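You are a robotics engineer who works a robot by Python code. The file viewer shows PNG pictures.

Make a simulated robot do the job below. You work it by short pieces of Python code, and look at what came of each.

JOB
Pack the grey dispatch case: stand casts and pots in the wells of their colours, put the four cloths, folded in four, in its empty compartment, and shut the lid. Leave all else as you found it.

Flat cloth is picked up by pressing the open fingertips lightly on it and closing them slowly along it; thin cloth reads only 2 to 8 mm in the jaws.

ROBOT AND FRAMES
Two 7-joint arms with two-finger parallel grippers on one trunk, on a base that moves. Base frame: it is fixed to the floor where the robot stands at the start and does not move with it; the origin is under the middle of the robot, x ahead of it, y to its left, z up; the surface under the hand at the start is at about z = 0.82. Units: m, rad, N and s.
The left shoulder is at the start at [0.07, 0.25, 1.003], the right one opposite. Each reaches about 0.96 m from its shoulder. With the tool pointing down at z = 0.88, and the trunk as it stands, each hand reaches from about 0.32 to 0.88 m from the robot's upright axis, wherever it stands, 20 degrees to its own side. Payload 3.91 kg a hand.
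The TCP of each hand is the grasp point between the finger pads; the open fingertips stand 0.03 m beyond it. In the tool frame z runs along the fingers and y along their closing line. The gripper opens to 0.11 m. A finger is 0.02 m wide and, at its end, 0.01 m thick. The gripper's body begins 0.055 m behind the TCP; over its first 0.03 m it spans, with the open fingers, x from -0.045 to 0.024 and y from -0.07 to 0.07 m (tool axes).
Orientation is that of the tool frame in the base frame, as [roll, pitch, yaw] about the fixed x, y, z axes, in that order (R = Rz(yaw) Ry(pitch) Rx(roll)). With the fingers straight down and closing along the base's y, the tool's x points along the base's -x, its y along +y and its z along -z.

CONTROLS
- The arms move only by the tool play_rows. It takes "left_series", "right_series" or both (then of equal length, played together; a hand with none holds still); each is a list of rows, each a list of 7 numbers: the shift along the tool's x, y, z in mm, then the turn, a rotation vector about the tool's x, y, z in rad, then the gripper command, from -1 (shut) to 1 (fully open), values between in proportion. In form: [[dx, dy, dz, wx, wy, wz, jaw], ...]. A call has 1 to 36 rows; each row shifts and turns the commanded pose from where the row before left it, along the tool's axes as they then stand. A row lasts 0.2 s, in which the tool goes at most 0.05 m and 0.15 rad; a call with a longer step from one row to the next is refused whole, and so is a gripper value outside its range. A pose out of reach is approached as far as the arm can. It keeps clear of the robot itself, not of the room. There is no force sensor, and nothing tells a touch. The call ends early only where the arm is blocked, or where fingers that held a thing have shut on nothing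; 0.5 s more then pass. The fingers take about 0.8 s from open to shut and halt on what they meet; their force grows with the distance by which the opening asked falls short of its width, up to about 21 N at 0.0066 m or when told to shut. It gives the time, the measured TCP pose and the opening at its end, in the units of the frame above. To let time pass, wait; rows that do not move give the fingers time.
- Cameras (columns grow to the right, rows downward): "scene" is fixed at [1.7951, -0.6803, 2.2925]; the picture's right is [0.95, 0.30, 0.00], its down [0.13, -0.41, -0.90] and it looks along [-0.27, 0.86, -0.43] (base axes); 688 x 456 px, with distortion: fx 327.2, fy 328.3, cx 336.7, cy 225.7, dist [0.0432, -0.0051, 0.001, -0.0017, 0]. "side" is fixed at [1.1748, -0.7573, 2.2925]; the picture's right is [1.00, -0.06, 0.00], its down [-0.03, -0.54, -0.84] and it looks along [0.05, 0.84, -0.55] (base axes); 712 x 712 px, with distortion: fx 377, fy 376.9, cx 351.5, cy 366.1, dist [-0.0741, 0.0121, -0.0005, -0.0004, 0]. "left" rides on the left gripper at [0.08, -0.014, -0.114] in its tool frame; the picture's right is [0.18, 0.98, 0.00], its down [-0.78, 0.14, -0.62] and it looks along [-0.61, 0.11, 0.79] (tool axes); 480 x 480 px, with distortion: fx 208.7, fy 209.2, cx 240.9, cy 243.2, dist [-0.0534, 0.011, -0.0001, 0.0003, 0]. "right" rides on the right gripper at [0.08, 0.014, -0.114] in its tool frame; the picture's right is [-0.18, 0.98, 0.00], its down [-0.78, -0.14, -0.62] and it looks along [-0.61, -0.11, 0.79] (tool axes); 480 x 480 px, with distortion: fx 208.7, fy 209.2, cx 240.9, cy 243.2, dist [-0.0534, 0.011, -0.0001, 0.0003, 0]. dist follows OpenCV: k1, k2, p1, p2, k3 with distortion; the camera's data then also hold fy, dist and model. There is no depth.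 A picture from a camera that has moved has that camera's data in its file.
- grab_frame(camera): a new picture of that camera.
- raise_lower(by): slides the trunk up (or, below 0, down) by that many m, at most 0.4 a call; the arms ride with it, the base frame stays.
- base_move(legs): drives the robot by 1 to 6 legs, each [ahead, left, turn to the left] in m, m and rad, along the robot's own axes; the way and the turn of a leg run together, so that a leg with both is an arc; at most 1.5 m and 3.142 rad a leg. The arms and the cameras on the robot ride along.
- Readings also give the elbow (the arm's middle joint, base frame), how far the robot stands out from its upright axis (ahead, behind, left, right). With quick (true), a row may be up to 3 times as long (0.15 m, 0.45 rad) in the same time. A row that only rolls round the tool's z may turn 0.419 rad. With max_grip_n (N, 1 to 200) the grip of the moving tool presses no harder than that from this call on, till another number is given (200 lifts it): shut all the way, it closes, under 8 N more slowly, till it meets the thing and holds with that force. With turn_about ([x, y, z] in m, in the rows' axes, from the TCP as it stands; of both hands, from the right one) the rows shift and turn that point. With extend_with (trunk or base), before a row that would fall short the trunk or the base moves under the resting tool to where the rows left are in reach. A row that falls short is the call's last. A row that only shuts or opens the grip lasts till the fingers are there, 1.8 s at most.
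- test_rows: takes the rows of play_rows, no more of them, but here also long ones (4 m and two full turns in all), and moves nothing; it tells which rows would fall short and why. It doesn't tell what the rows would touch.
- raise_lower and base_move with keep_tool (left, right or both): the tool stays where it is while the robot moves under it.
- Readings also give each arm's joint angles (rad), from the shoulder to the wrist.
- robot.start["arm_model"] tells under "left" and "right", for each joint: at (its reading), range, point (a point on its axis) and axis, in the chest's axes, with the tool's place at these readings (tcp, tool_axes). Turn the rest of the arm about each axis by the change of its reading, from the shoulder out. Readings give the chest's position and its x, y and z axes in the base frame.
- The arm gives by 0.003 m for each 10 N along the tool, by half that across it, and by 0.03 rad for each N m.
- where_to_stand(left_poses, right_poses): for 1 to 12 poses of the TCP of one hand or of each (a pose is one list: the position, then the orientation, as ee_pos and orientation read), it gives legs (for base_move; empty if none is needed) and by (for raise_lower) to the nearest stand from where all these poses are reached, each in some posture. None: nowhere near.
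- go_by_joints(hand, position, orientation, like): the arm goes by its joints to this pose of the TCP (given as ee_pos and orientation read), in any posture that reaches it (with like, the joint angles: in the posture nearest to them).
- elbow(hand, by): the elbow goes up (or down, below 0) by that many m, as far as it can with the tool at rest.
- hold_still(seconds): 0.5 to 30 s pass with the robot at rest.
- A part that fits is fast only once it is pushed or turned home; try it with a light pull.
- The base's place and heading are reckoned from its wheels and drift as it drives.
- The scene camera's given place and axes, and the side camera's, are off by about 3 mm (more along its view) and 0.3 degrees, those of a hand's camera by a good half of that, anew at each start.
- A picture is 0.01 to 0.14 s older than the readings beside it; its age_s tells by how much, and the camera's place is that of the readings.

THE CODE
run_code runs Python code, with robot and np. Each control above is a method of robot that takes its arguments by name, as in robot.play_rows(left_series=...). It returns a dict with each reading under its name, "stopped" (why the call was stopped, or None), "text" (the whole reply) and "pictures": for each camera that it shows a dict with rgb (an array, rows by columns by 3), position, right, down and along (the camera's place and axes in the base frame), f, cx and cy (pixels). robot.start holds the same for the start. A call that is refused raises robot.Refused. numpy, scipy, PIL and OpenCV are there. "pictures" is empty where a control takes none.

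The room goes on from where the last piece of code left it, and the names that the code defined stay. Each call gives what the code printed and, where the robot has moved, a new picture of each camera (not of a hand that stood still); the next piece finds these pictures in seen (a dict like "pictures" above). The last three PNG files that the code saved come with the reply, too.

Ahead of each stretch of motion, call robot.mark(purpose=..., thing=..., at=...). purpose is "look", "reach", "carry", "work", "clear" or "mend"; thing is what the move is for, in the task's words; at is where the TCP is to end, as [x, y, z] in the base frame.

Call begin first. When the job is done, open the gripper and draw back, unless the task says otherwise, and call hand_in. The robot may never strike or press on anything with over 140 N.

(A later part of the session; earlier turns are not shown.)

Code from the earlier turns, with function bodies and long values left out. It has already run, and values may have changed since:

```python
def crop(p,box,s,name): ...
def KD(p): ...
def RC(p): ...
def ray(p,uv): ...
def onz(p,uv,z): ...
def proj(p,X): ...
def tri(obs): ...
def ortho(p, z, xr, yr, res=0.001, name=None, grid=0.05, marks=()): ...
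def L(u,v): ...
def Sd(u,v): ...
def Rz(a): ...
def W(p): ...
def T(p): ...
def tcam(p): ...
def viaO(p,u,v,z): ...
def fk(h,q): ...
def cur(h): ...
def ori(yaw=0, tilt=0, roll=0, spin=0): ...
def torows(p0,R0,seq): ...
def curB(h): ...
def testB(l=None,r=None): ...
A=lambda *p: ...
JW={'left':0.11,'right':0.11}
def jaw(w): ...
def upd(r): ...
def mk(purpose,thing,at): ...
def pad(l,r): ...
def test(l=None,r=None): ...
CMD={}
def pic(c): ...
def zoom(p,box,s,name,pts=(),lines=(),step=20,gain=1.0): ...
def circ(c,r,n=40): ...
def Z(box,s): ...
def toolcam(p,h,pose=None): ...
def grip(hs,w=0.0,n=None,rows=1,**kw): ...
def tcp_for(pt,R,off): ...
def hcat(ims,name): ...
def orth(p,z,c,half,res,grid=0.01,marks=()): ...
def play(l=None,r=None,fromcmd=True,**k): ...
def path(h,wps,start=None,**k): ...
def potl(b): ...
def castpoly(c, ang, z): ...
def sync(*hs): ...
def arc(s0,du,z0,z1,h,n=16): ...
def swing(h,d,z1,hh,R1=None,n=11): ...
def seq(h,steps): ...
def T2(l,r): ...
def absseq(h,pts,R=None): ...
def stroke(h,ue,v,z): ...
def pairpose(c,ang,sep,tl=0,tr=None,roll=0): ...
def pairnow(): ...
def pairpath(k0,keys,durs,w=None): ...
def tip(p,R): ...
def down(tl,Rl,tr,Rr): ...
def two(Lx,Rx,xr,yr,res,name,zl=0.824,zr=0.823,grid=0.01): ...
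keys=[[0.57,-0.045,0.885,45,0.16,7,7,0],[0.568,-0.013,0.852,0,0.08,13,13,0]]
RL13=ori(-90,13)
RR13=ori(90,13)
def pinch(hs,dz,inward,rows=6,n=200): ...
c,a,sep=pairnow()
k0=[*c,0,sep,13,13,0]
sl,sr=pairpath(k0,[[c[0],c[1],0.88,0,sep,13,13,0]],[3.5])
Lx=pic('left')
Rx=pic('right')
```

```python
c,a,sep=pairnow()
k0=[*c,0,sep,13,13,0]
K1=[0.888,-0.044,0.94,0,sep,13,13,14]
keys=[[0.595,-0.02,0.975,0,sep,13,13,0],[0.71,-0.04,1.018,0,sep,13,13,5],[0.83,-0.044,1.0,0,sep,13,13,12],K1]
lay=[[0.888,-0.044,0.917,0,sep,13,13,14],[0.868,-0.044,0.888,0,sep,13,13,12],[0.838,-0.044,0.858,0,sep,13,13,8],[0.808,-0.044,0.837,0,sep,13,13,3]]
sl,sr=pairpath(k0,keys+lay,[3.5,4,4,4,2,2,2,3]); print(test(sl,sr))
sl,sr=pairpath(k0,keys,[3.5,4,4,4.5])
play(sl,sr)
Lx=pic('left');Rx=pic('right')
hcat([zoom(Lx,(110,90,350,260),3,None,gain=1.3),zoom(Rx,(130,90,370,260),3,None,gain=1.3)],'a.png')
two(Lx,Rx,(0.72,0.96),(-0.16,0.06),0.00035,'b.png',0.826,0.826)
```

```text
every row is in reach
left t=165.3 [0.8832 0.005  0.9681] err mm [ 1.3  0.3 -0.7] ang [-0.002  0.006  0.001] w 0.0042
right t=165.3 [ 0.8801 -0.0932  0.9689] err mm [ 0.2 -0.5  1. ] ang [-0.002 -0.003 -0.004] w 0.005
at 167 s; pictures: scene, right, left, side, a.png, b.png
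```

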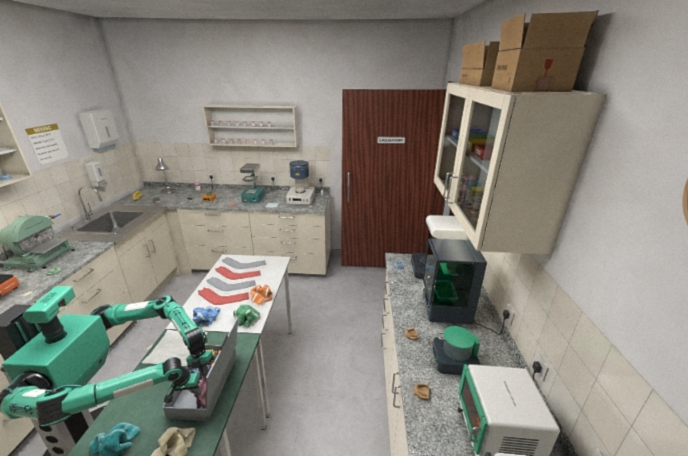

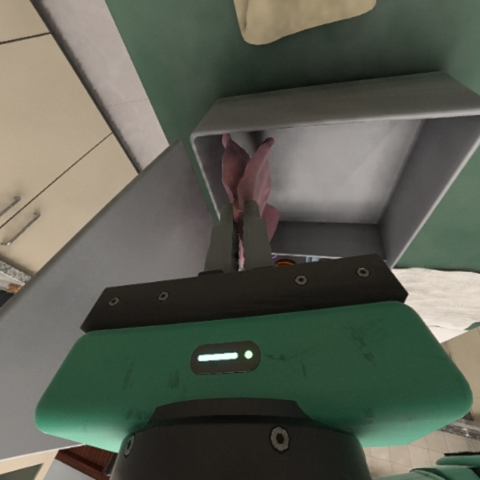

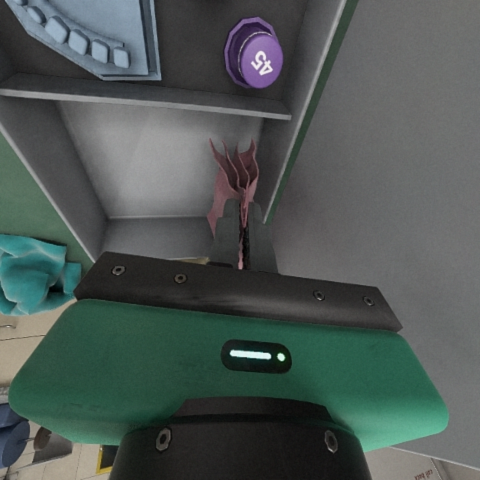

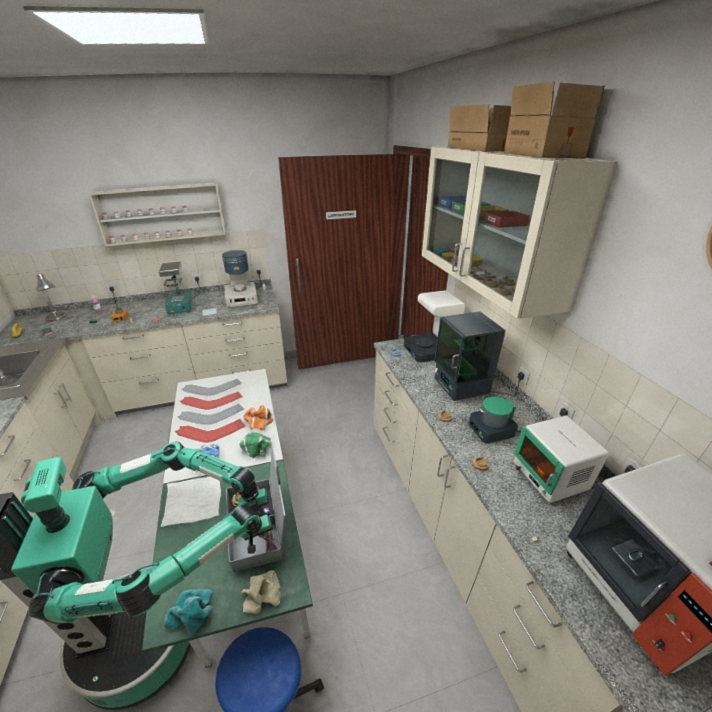

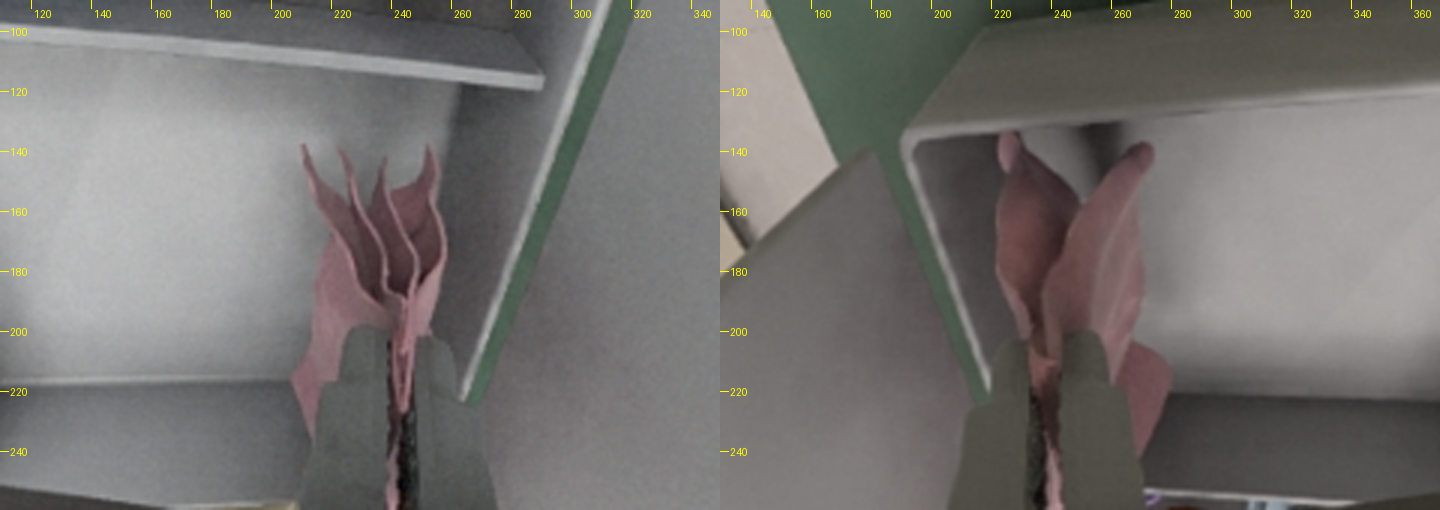

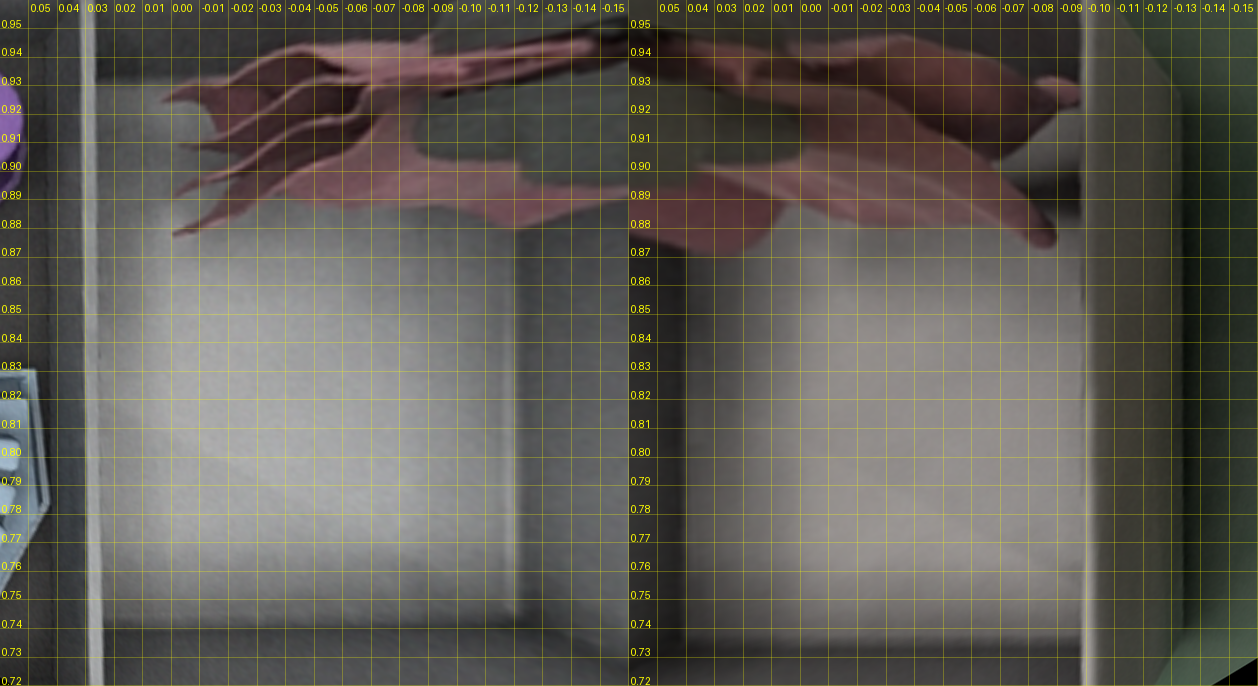

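```python
lay=[[0.892,-0.044,0.928,0,sep,13,13,26],[0.875,-0.044,0.908,0,sep,13,13,28],[0.848,-0.044,0.883,0,sep,13,13,23]]
sl,sr=pairpath(K1,lay,[2.5,2,2.5]); K2=lay[-1]
play(sl,sr)
Lx=pic('left');Rx=pic('right')
hcat([zoom(Lx,(150,110,350,260),3.5,None,gain=1.4),zoom(Rx,(130,110,330,260),3.5,None,gain=1.4)],'a.png')
```

```text
left t=168.6 [0.8377 0.0046 0.91  ] err mm [ 0.1 -0.2 -0.4] ang [0.001 0.002 0.007] w 0.0042
right t=168.6 [ 0.836  -0.0934  0.9112] err mm [ 0.5 -0.6  1.7] ang [-0.006 -0.003 -0.003] w 0.004
at 169 s; pictures: scene, right, left, side, a.png
```

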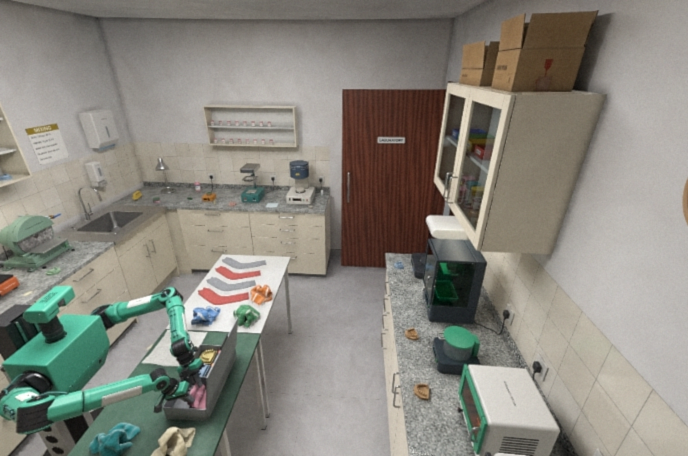

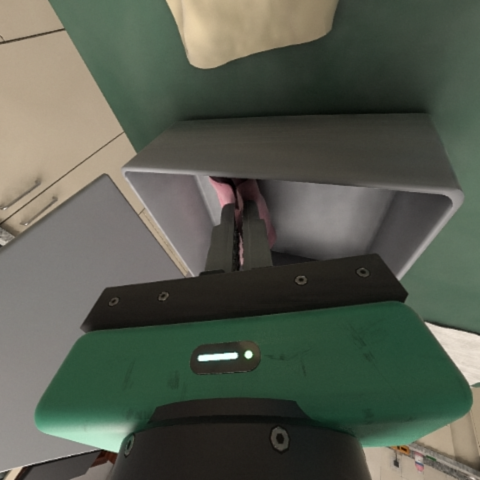

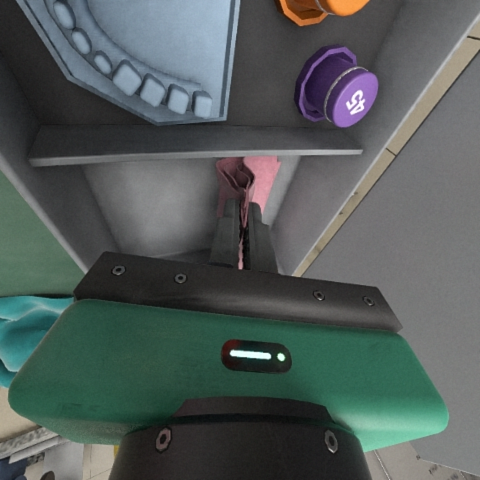

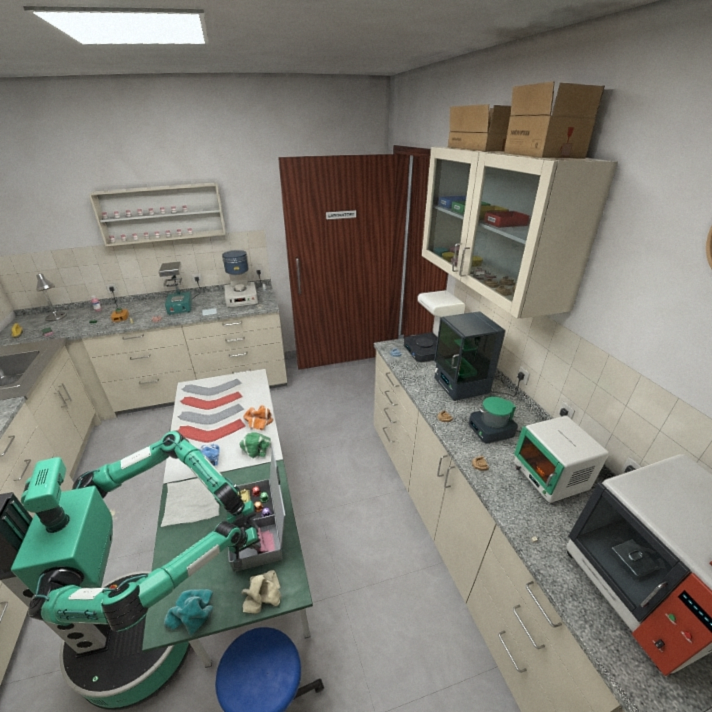

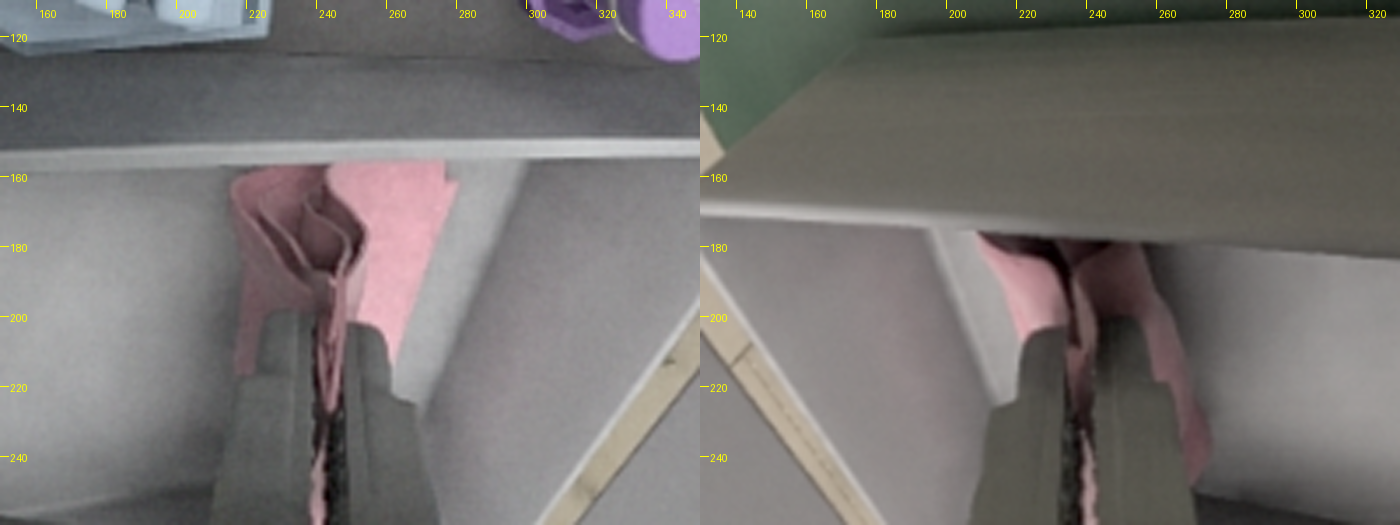

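```python
lay=[[0.824,-0.044,0.858,0,sep,13,13,14],[0.803,-0.044,0.838,0,sep,13,13,2]]
sl,sr=pairpath(K2,lay,[2.5,3])
play(sl,sr)
La=pic('left');Ra=pic('right')
st=[((-0.004,0,0),0.012),((-0.011,0,0),0.022),((-0.019,0,0.001),0.027),((-0.026,0,0.006),0.027),((-0.028,0,0.022),0.027),((-0.028,0,0.05),0.027),((-0.026,0,0.085),0.027),((-0.024,0,0.10),0.027)]
mk('clear','pink cloth',CMD['right'][0]+[-0.024,0,0.10])
play(seq('left',st),seq('right',st),check=False)
Lx=pic('left');Rx=pic('right')
hcat([zoom(La,(190,150,390,280),3.5,None,gain=1.4),zoom(Ra,(90,150,290,280),3.5,None,gain=1.4)],'a.png')
hcat([zoom(Lx,(190,80,410,260),3.2,None,gain=1.4),zoom(Rx,(70,80,290,260),3.2,None,gain=1.4)],'b.png')
two(Lx,Rx,(0.72,0.96),(-0.16,0.06),0.00035,'c.png',0.832,0.832)
```

```text
left t=170.5 [0.803  0.0043 0.8675] err mm [-0.  -0.4 -0.2] ang [-0.003  0.006  0.004] w 0.0042
right t=170.5 [ 0.8012 -0.0931  0.8685] err mm [ 0.2 -0.4  1.7] ang [-0.006 -0.001 -0.002] w 0.004
left t=172.4 [0.7793 0.0046 0.9678] err mm [ 0.3 -0.2  0.1] ang [-0.004  0.003  0.003] w 0.0272
right t=172.4 [ 0.7772 -0.0926  0.9678] err mm [0.2 0.2 1. ] ang [-0.006  0.001 -0.002] w 0.0269
at 172 s; pictures: scene, right, left, side, a.png, b.png, c.png
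```

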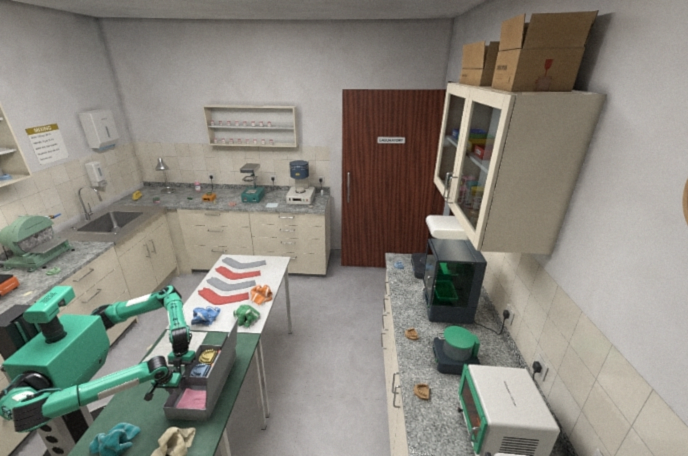

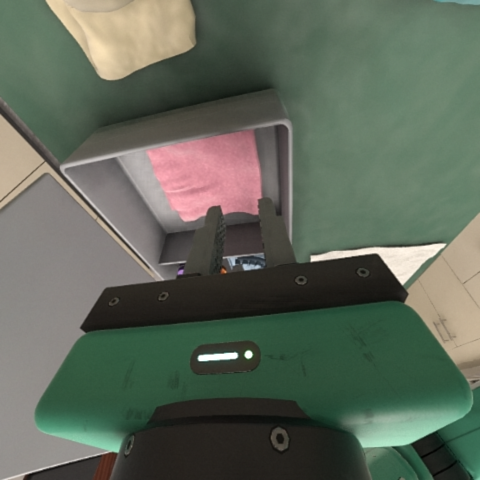

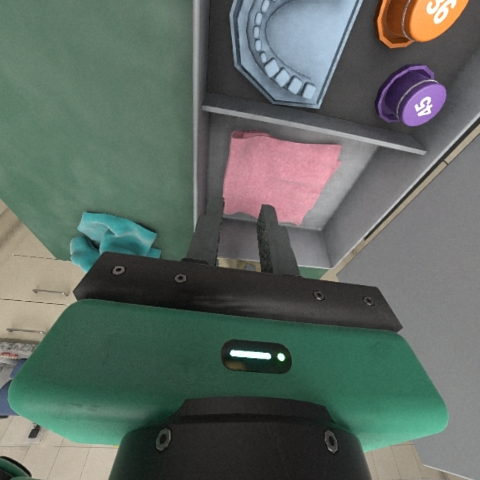

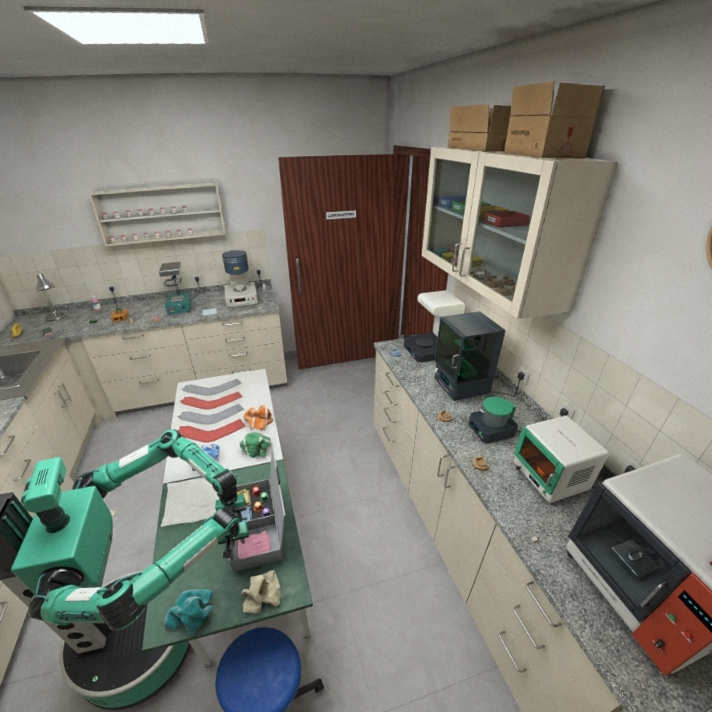

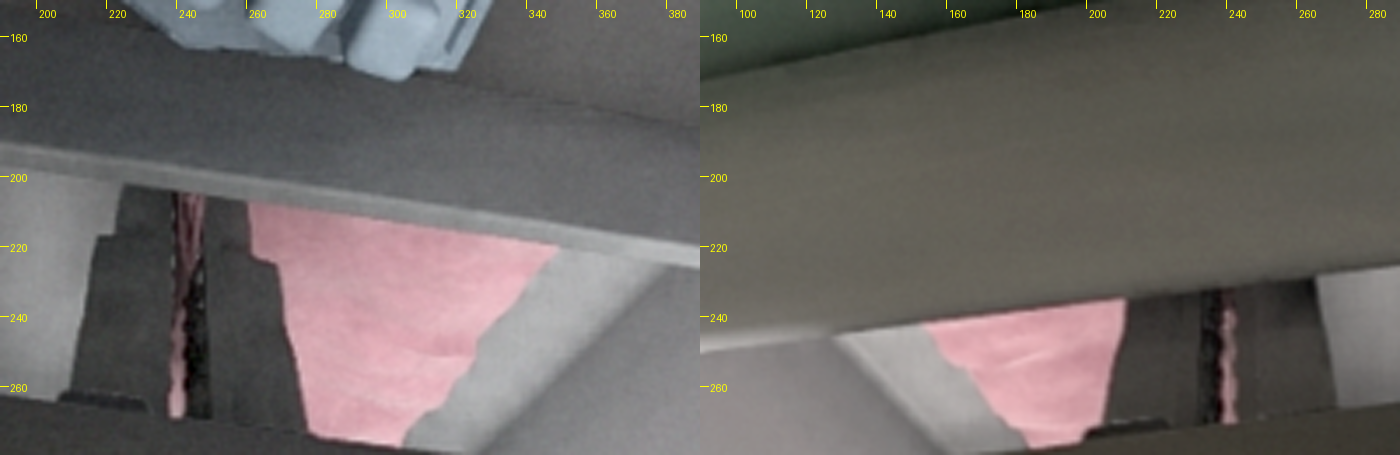

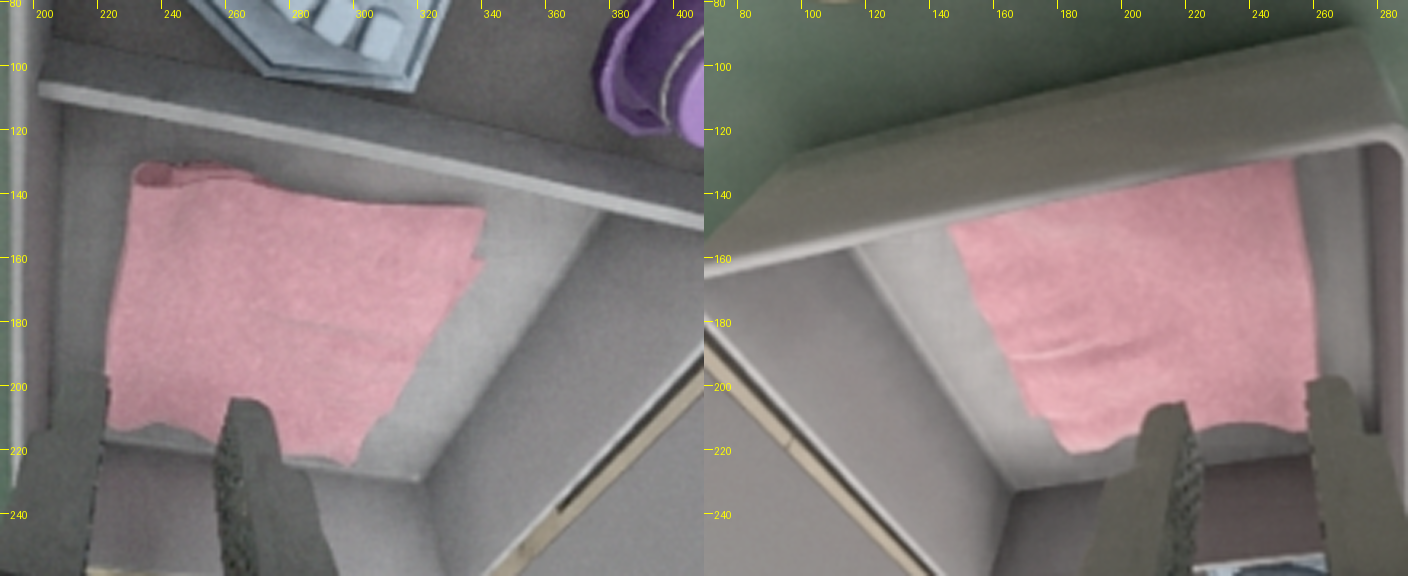

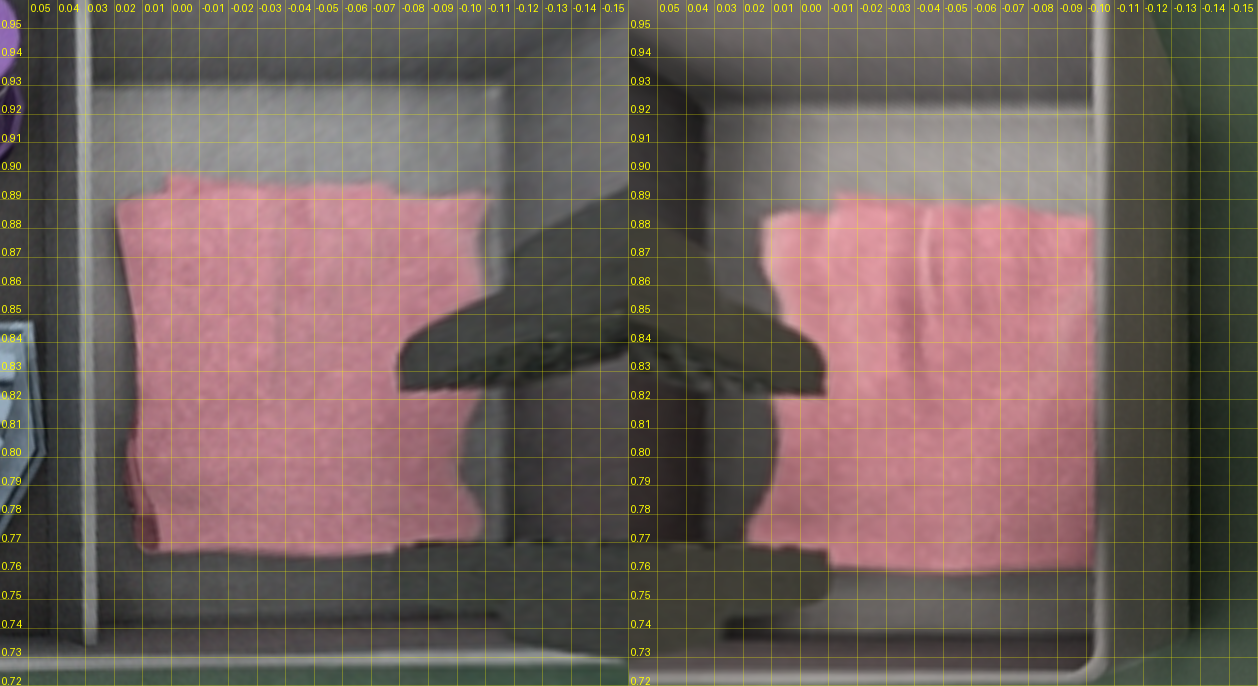

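```python
sync('left','right')
c,a,sep=pairnow(); print(c,a,sep)
k0=[*c,0,sep,13,13,2]
keys=[[0.70,0.04,0.945,25,0.14,8,8,0],[0.59,0.22,0.91,70,0.20,2,2,0],[0.565,0.283,0.865,90,0.21,0,0,0]]
sl,sr=pairpath(k0,keys,[5,6,5],w=0.045)
s2l,s2r=pairpath(k0,keys+[[0.565,0.283,0.82,90,0.21,0,0,0],[0.565,0.27,0.96,90,0.21,0,0,0],[0.565,0.03,0.83,90,0.21,0,0,0]],[5,6,5,2,4,8]); print(test(s2l,s2r))
mk('reach','white cloth',sr[-1][0])
play(sl,sr); sync('left','right')
Lx=pic('left');Rx=pic('right')
ortho(Lx,0.822,(0.41,0.59),(0.12,0.45),0.0003,'a.png',0.01);ortho(Rx,0.821,(0.55,0.73),(0.12,0.45),0.0003,'b.png',0.01)
```

```text
[ 0.7792185  -0.0441411   0.93857976] -1.4070611131495205 0.0837144582458204
every row is in reach
left t=176.9 [0.4599 0.2845 0.8945] err mm [ 0.   0.4 -0.5] ang [-0.003 -0.002 -0.003] w 0.0452
right t=176.9 [0.6697 0.2822 0.8946] err mm [-0.1  0.2 -0.4] ang [-0.003 -0.003 -0.001] w 0.045
at 177 s; pictures: scene, right, left, side, a.png, b.png
```

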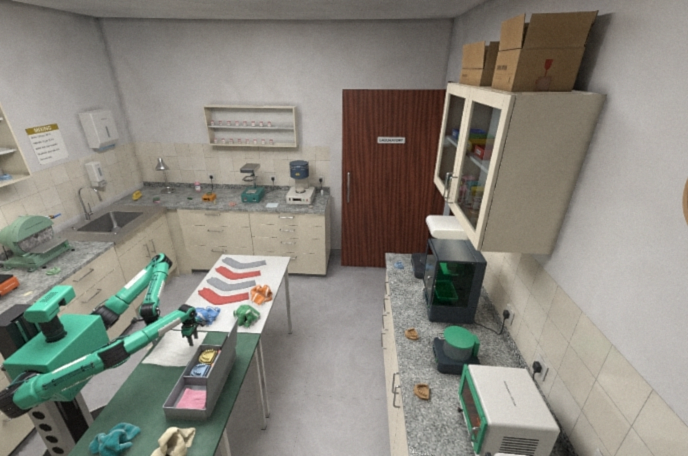

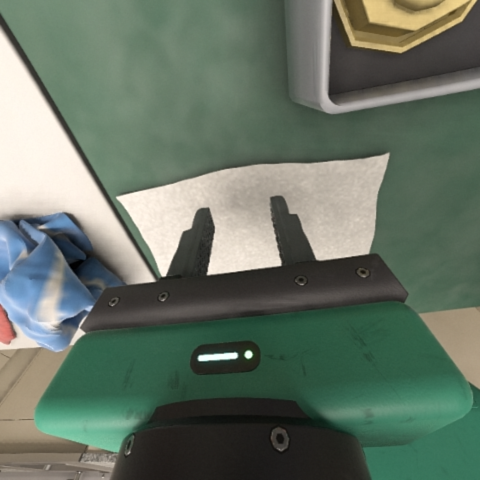

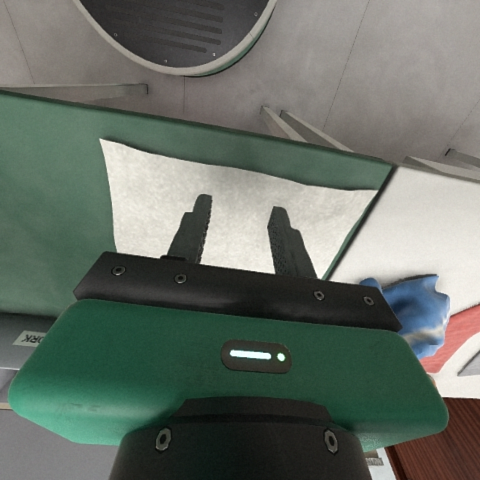

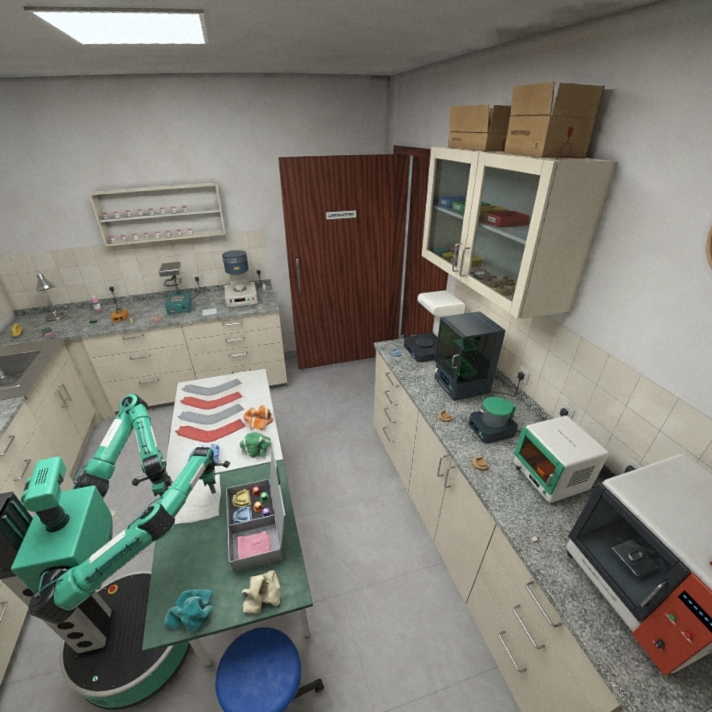

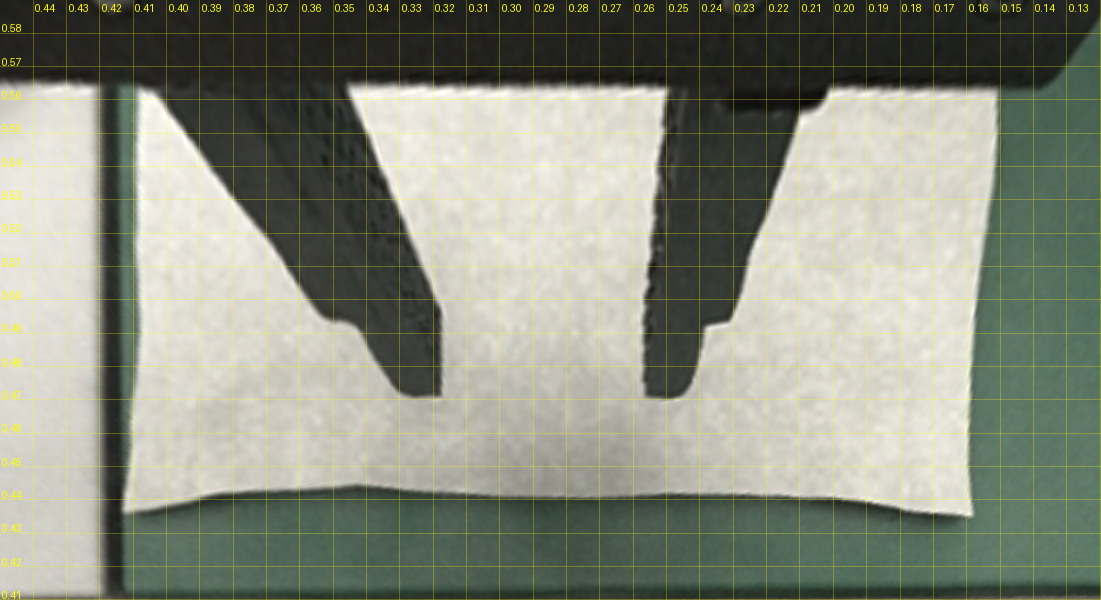

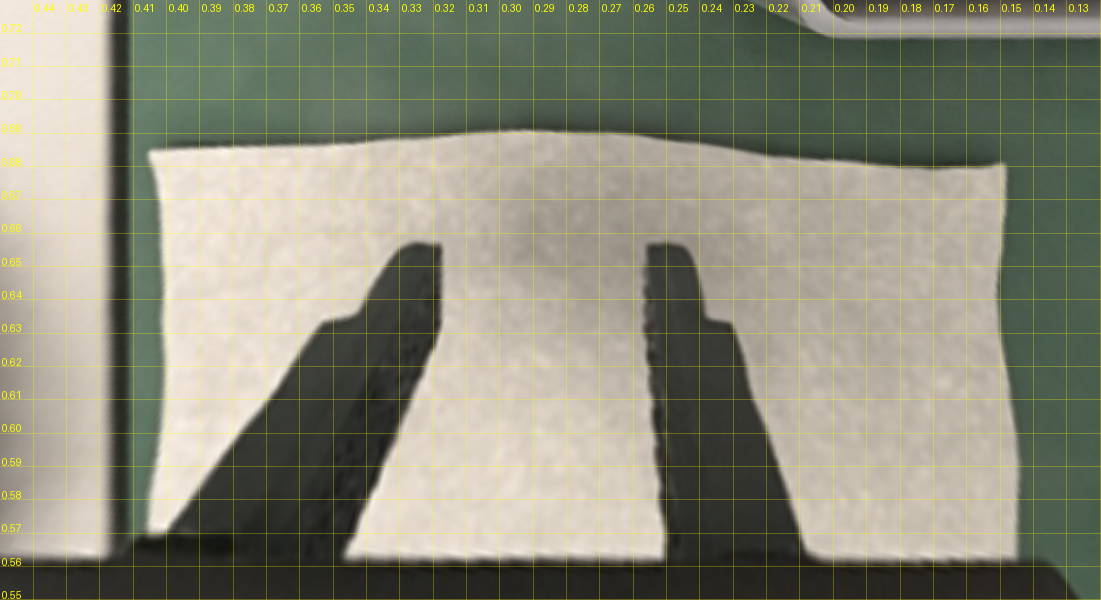

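```python
Rn=ori(0,0); Rf=ori(180,0)
mk('work','white cloth',[0.671,0.276,0.851])
down([0.460,0.2855,0.8212],Rn,[0.671,0.276,0.8202],Rf)
pinch(['left','right'],{'left':-0.0015,'right':-0.0015},{'left':[0,0,0],'right':[0,0,0]},rows=7)
Lx=pic('left');Rx=pic('right')
hcat([zoom(Lx,(100,150,400,280),2.4,None),zoom(Rx,(90,150,390,280),2.4,None)],'a.png')
```

```text
left t=178.4 [0.4598 0.2855 0.8508] err mm [-0.2 -0.  -0.4] ang [-0.001 -0.     0.006] w 0.0452
right t=178.4 [0.6706 0.2751 0.8508] err mm [-0.4 -0.9  0.6] ang [ 0.006 -0.004 -0.002] w 0.0449
left t=186.9 [0.4599 0.2851 0.8504] err mm [-0.1 -0.4  0.7] ang [0.004 0.    0.006] w 0.0023
right t=186.9 [0.6702 0.276  0.8505] err mm [-0.8 -0.   1.8] ang [ 0.004 -0.002 -0.002] w 0.007
at 187 s; pictures: scene, right, left, side, a.png
```

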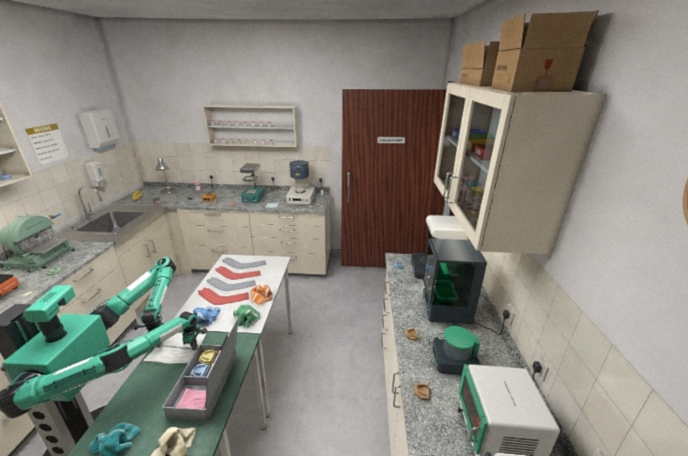

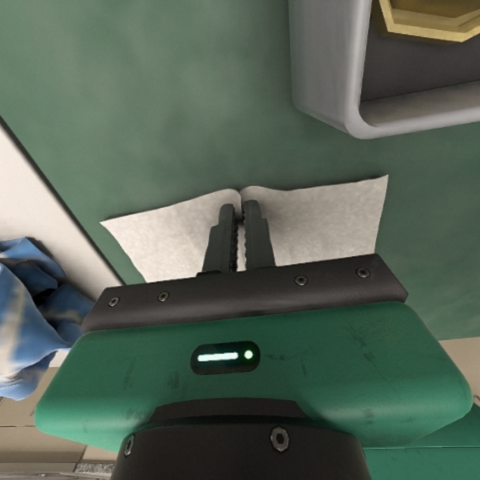

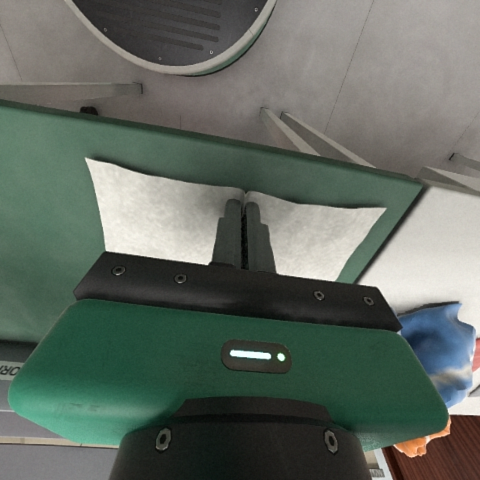

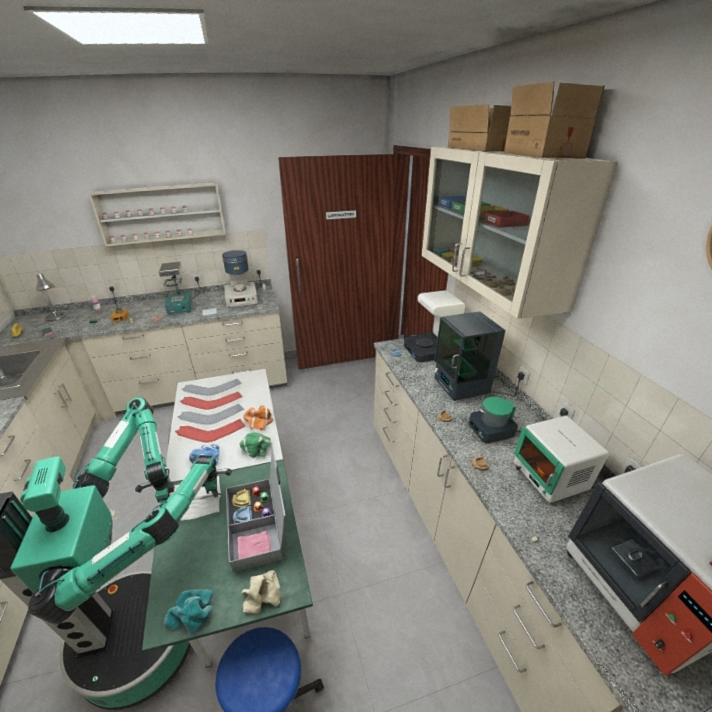

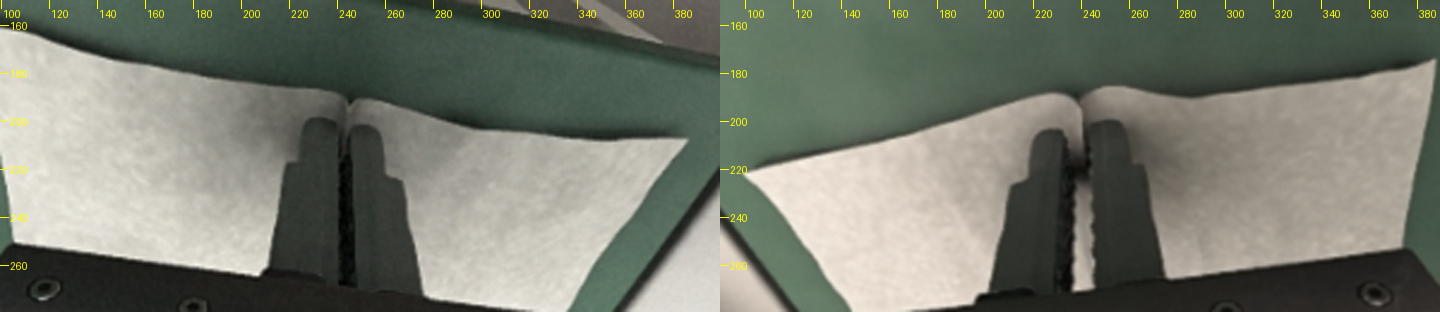

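```python
c,a,sep=pairnow(); print(c,a,sep)
k0=[*c,90,0.211,0,0,0]
K1=[0.57,0.16,0.955,90,0.211,0,0,0]
sl,sr=pairpath(k0,[[c[0],c[1],0.828,90,0.211,0,0,0],[0.567,0.265,0.90,90,0.211,0,0,0],[0.57,0.22,0.955,90,0.211,0,0,0],K1],[2,3,3,3.5])
mk('work','white cloth',[0.675,0.02,0.858])
play(sl,sr)
Lx=pic('left');Rx=pic('right')
hcat([zoom(Lx,(205,135,285,215),8,None,gain=1.1),zoom(Rx,(200,135,280,215),8,None,gain=1.1)],'a.png')
```

```text
[0.5655  0.28075 0.8192 ] 87.42207319510625 0.21121375428697822
left t=189.8 [0.4655 0.1639 0.9853] err mm [ 1.  -0.8 -0.2] ang [ 0.002 -0.002  0.006] w 0.0023
right t=189.8 [0.6751 0.1549 0.9842] err mm [-0.4 -0.3 -0.3] ang [ 0.002  0.002 -0.001] w 0.0024
at 191 s; pictures: scene, right, left, side, a.png
```

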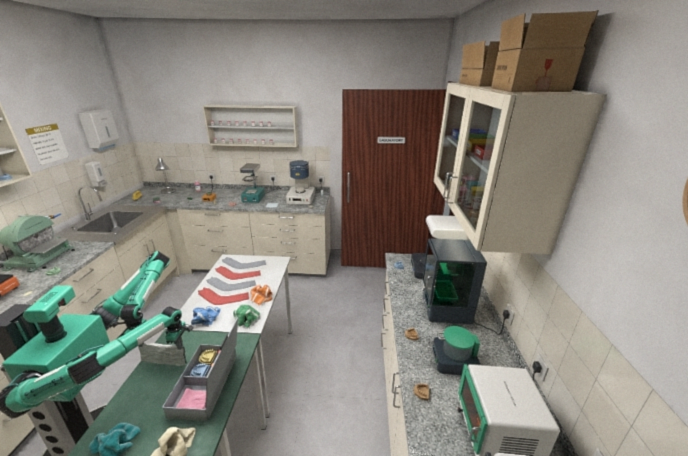

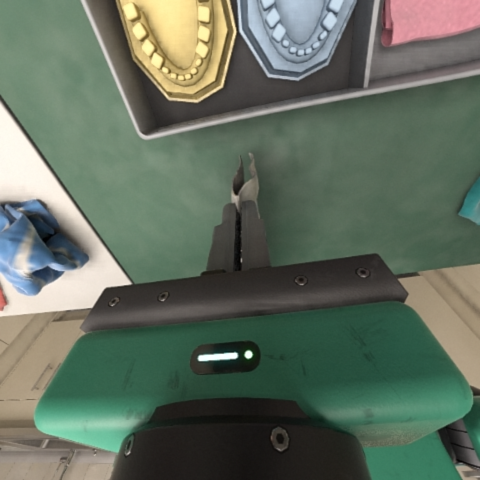

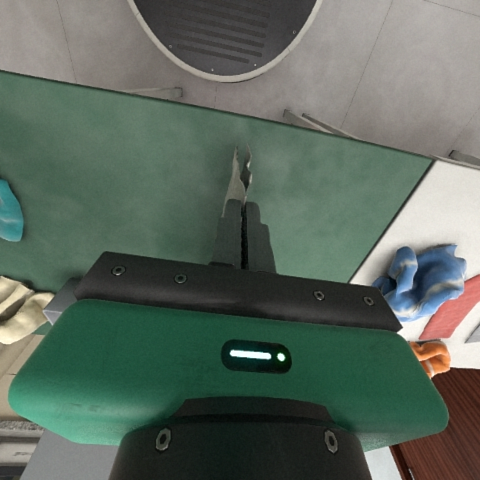

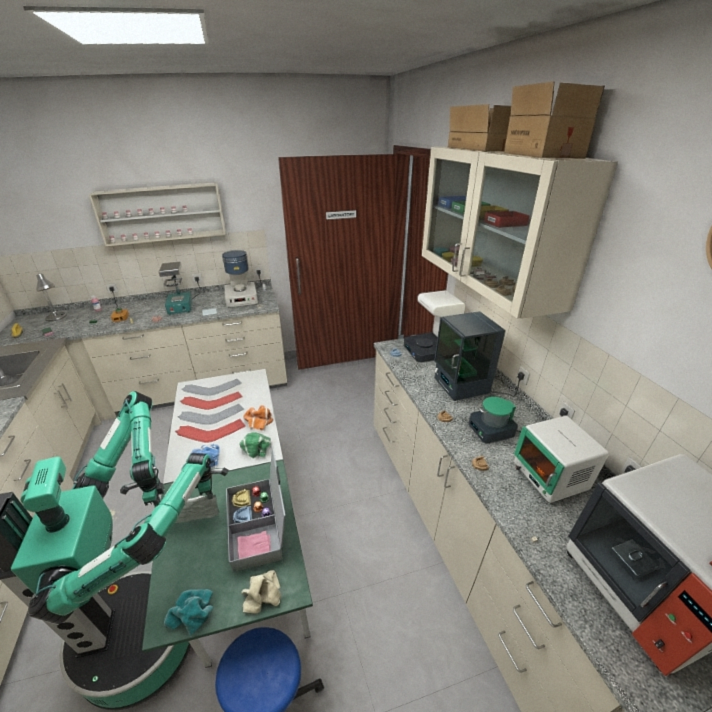

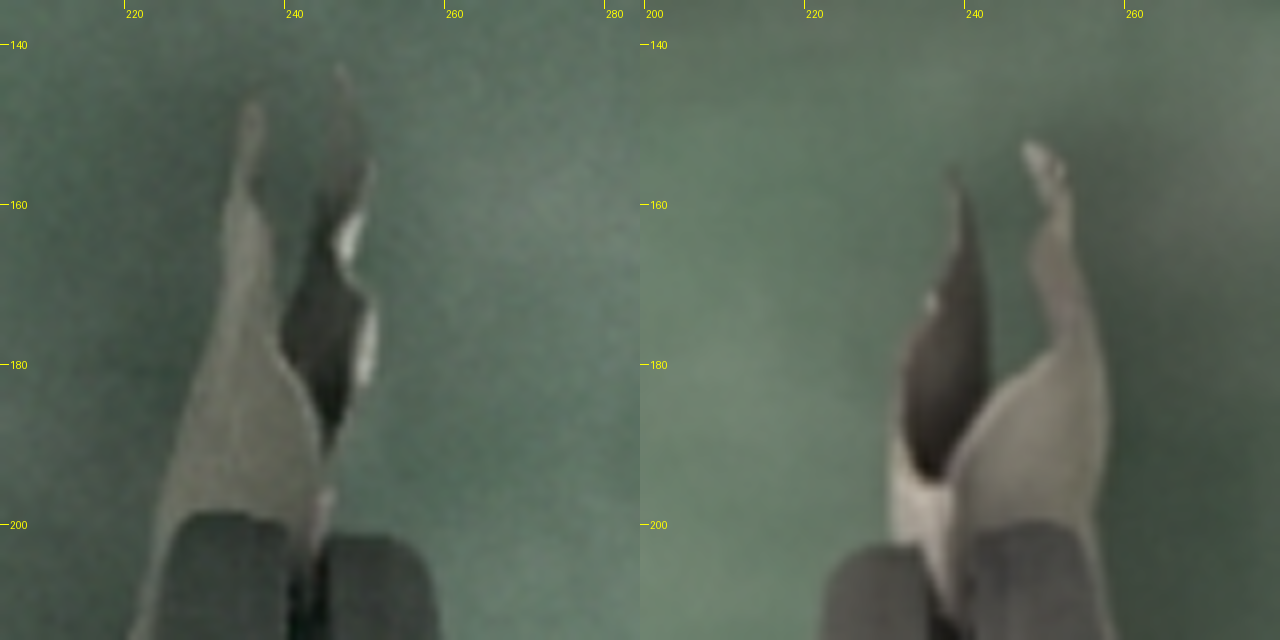

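```python
keys=[[0.57,0.145,0.93,90,0.211,0,0,0],[0.57,0.11,0.897,90,0.211,0,0,0],[0.57,0.06,0.857,90,0.211,0,0,0],[0.57,0.012,0.828,90,0.211,0,0,0]]
sl,sr=pairpath(K1,keys,[2.5,2.5,3,3.5])
play(sl,sr)
La=pic('left');Ra=pic('right')
st=[((0,-0.005,0),0.012),((0,-0.013,0),0.024),((0,-0.022,0.001),0.032),((0,-0.032,0.006),0.036),((0,-0.035,0.022),0.04),((0,-0.028,0.045),0.044)]
mk('clear','white cloth',CMD['right'][0]+[0,-0.03,0.05])
play(seq('left',st),seq('right',st),check=False)
Lb=pic('left');Rb_=pic('right')
two(Lb,Rb_,(0.42,0.72),(-0.05,0.16),0.00035,'a.png',0.825,0.824)
```

```text
left t=193.7 [0.4658 0.0154 0.8576] err mm [ 1.3 -1.3 -0.9] ang [ 0.004 -0.005  0.004] w 0.0023
right t=193.7 [0.6759 0.0052 0.8573] err mm [ 0.4 -2.1 -0.2] ang [0.004 0.004 0.001] w 0.0024
left t=195.9 [ 0.4661 -0.0118  0.9024] err mm [ 1.6 -0.5 -1.1] ang [0.007 0.004 0.006] w 0.0443
right t=195.9 [ 0.6762 -0.0212  0.9016] err mm [ 0.7 -0.4 -0.9] ang [ 0.007  0.004 -0.001] w 0.0438
at 196 s; pictures: scene, right, left, side, a.png
```

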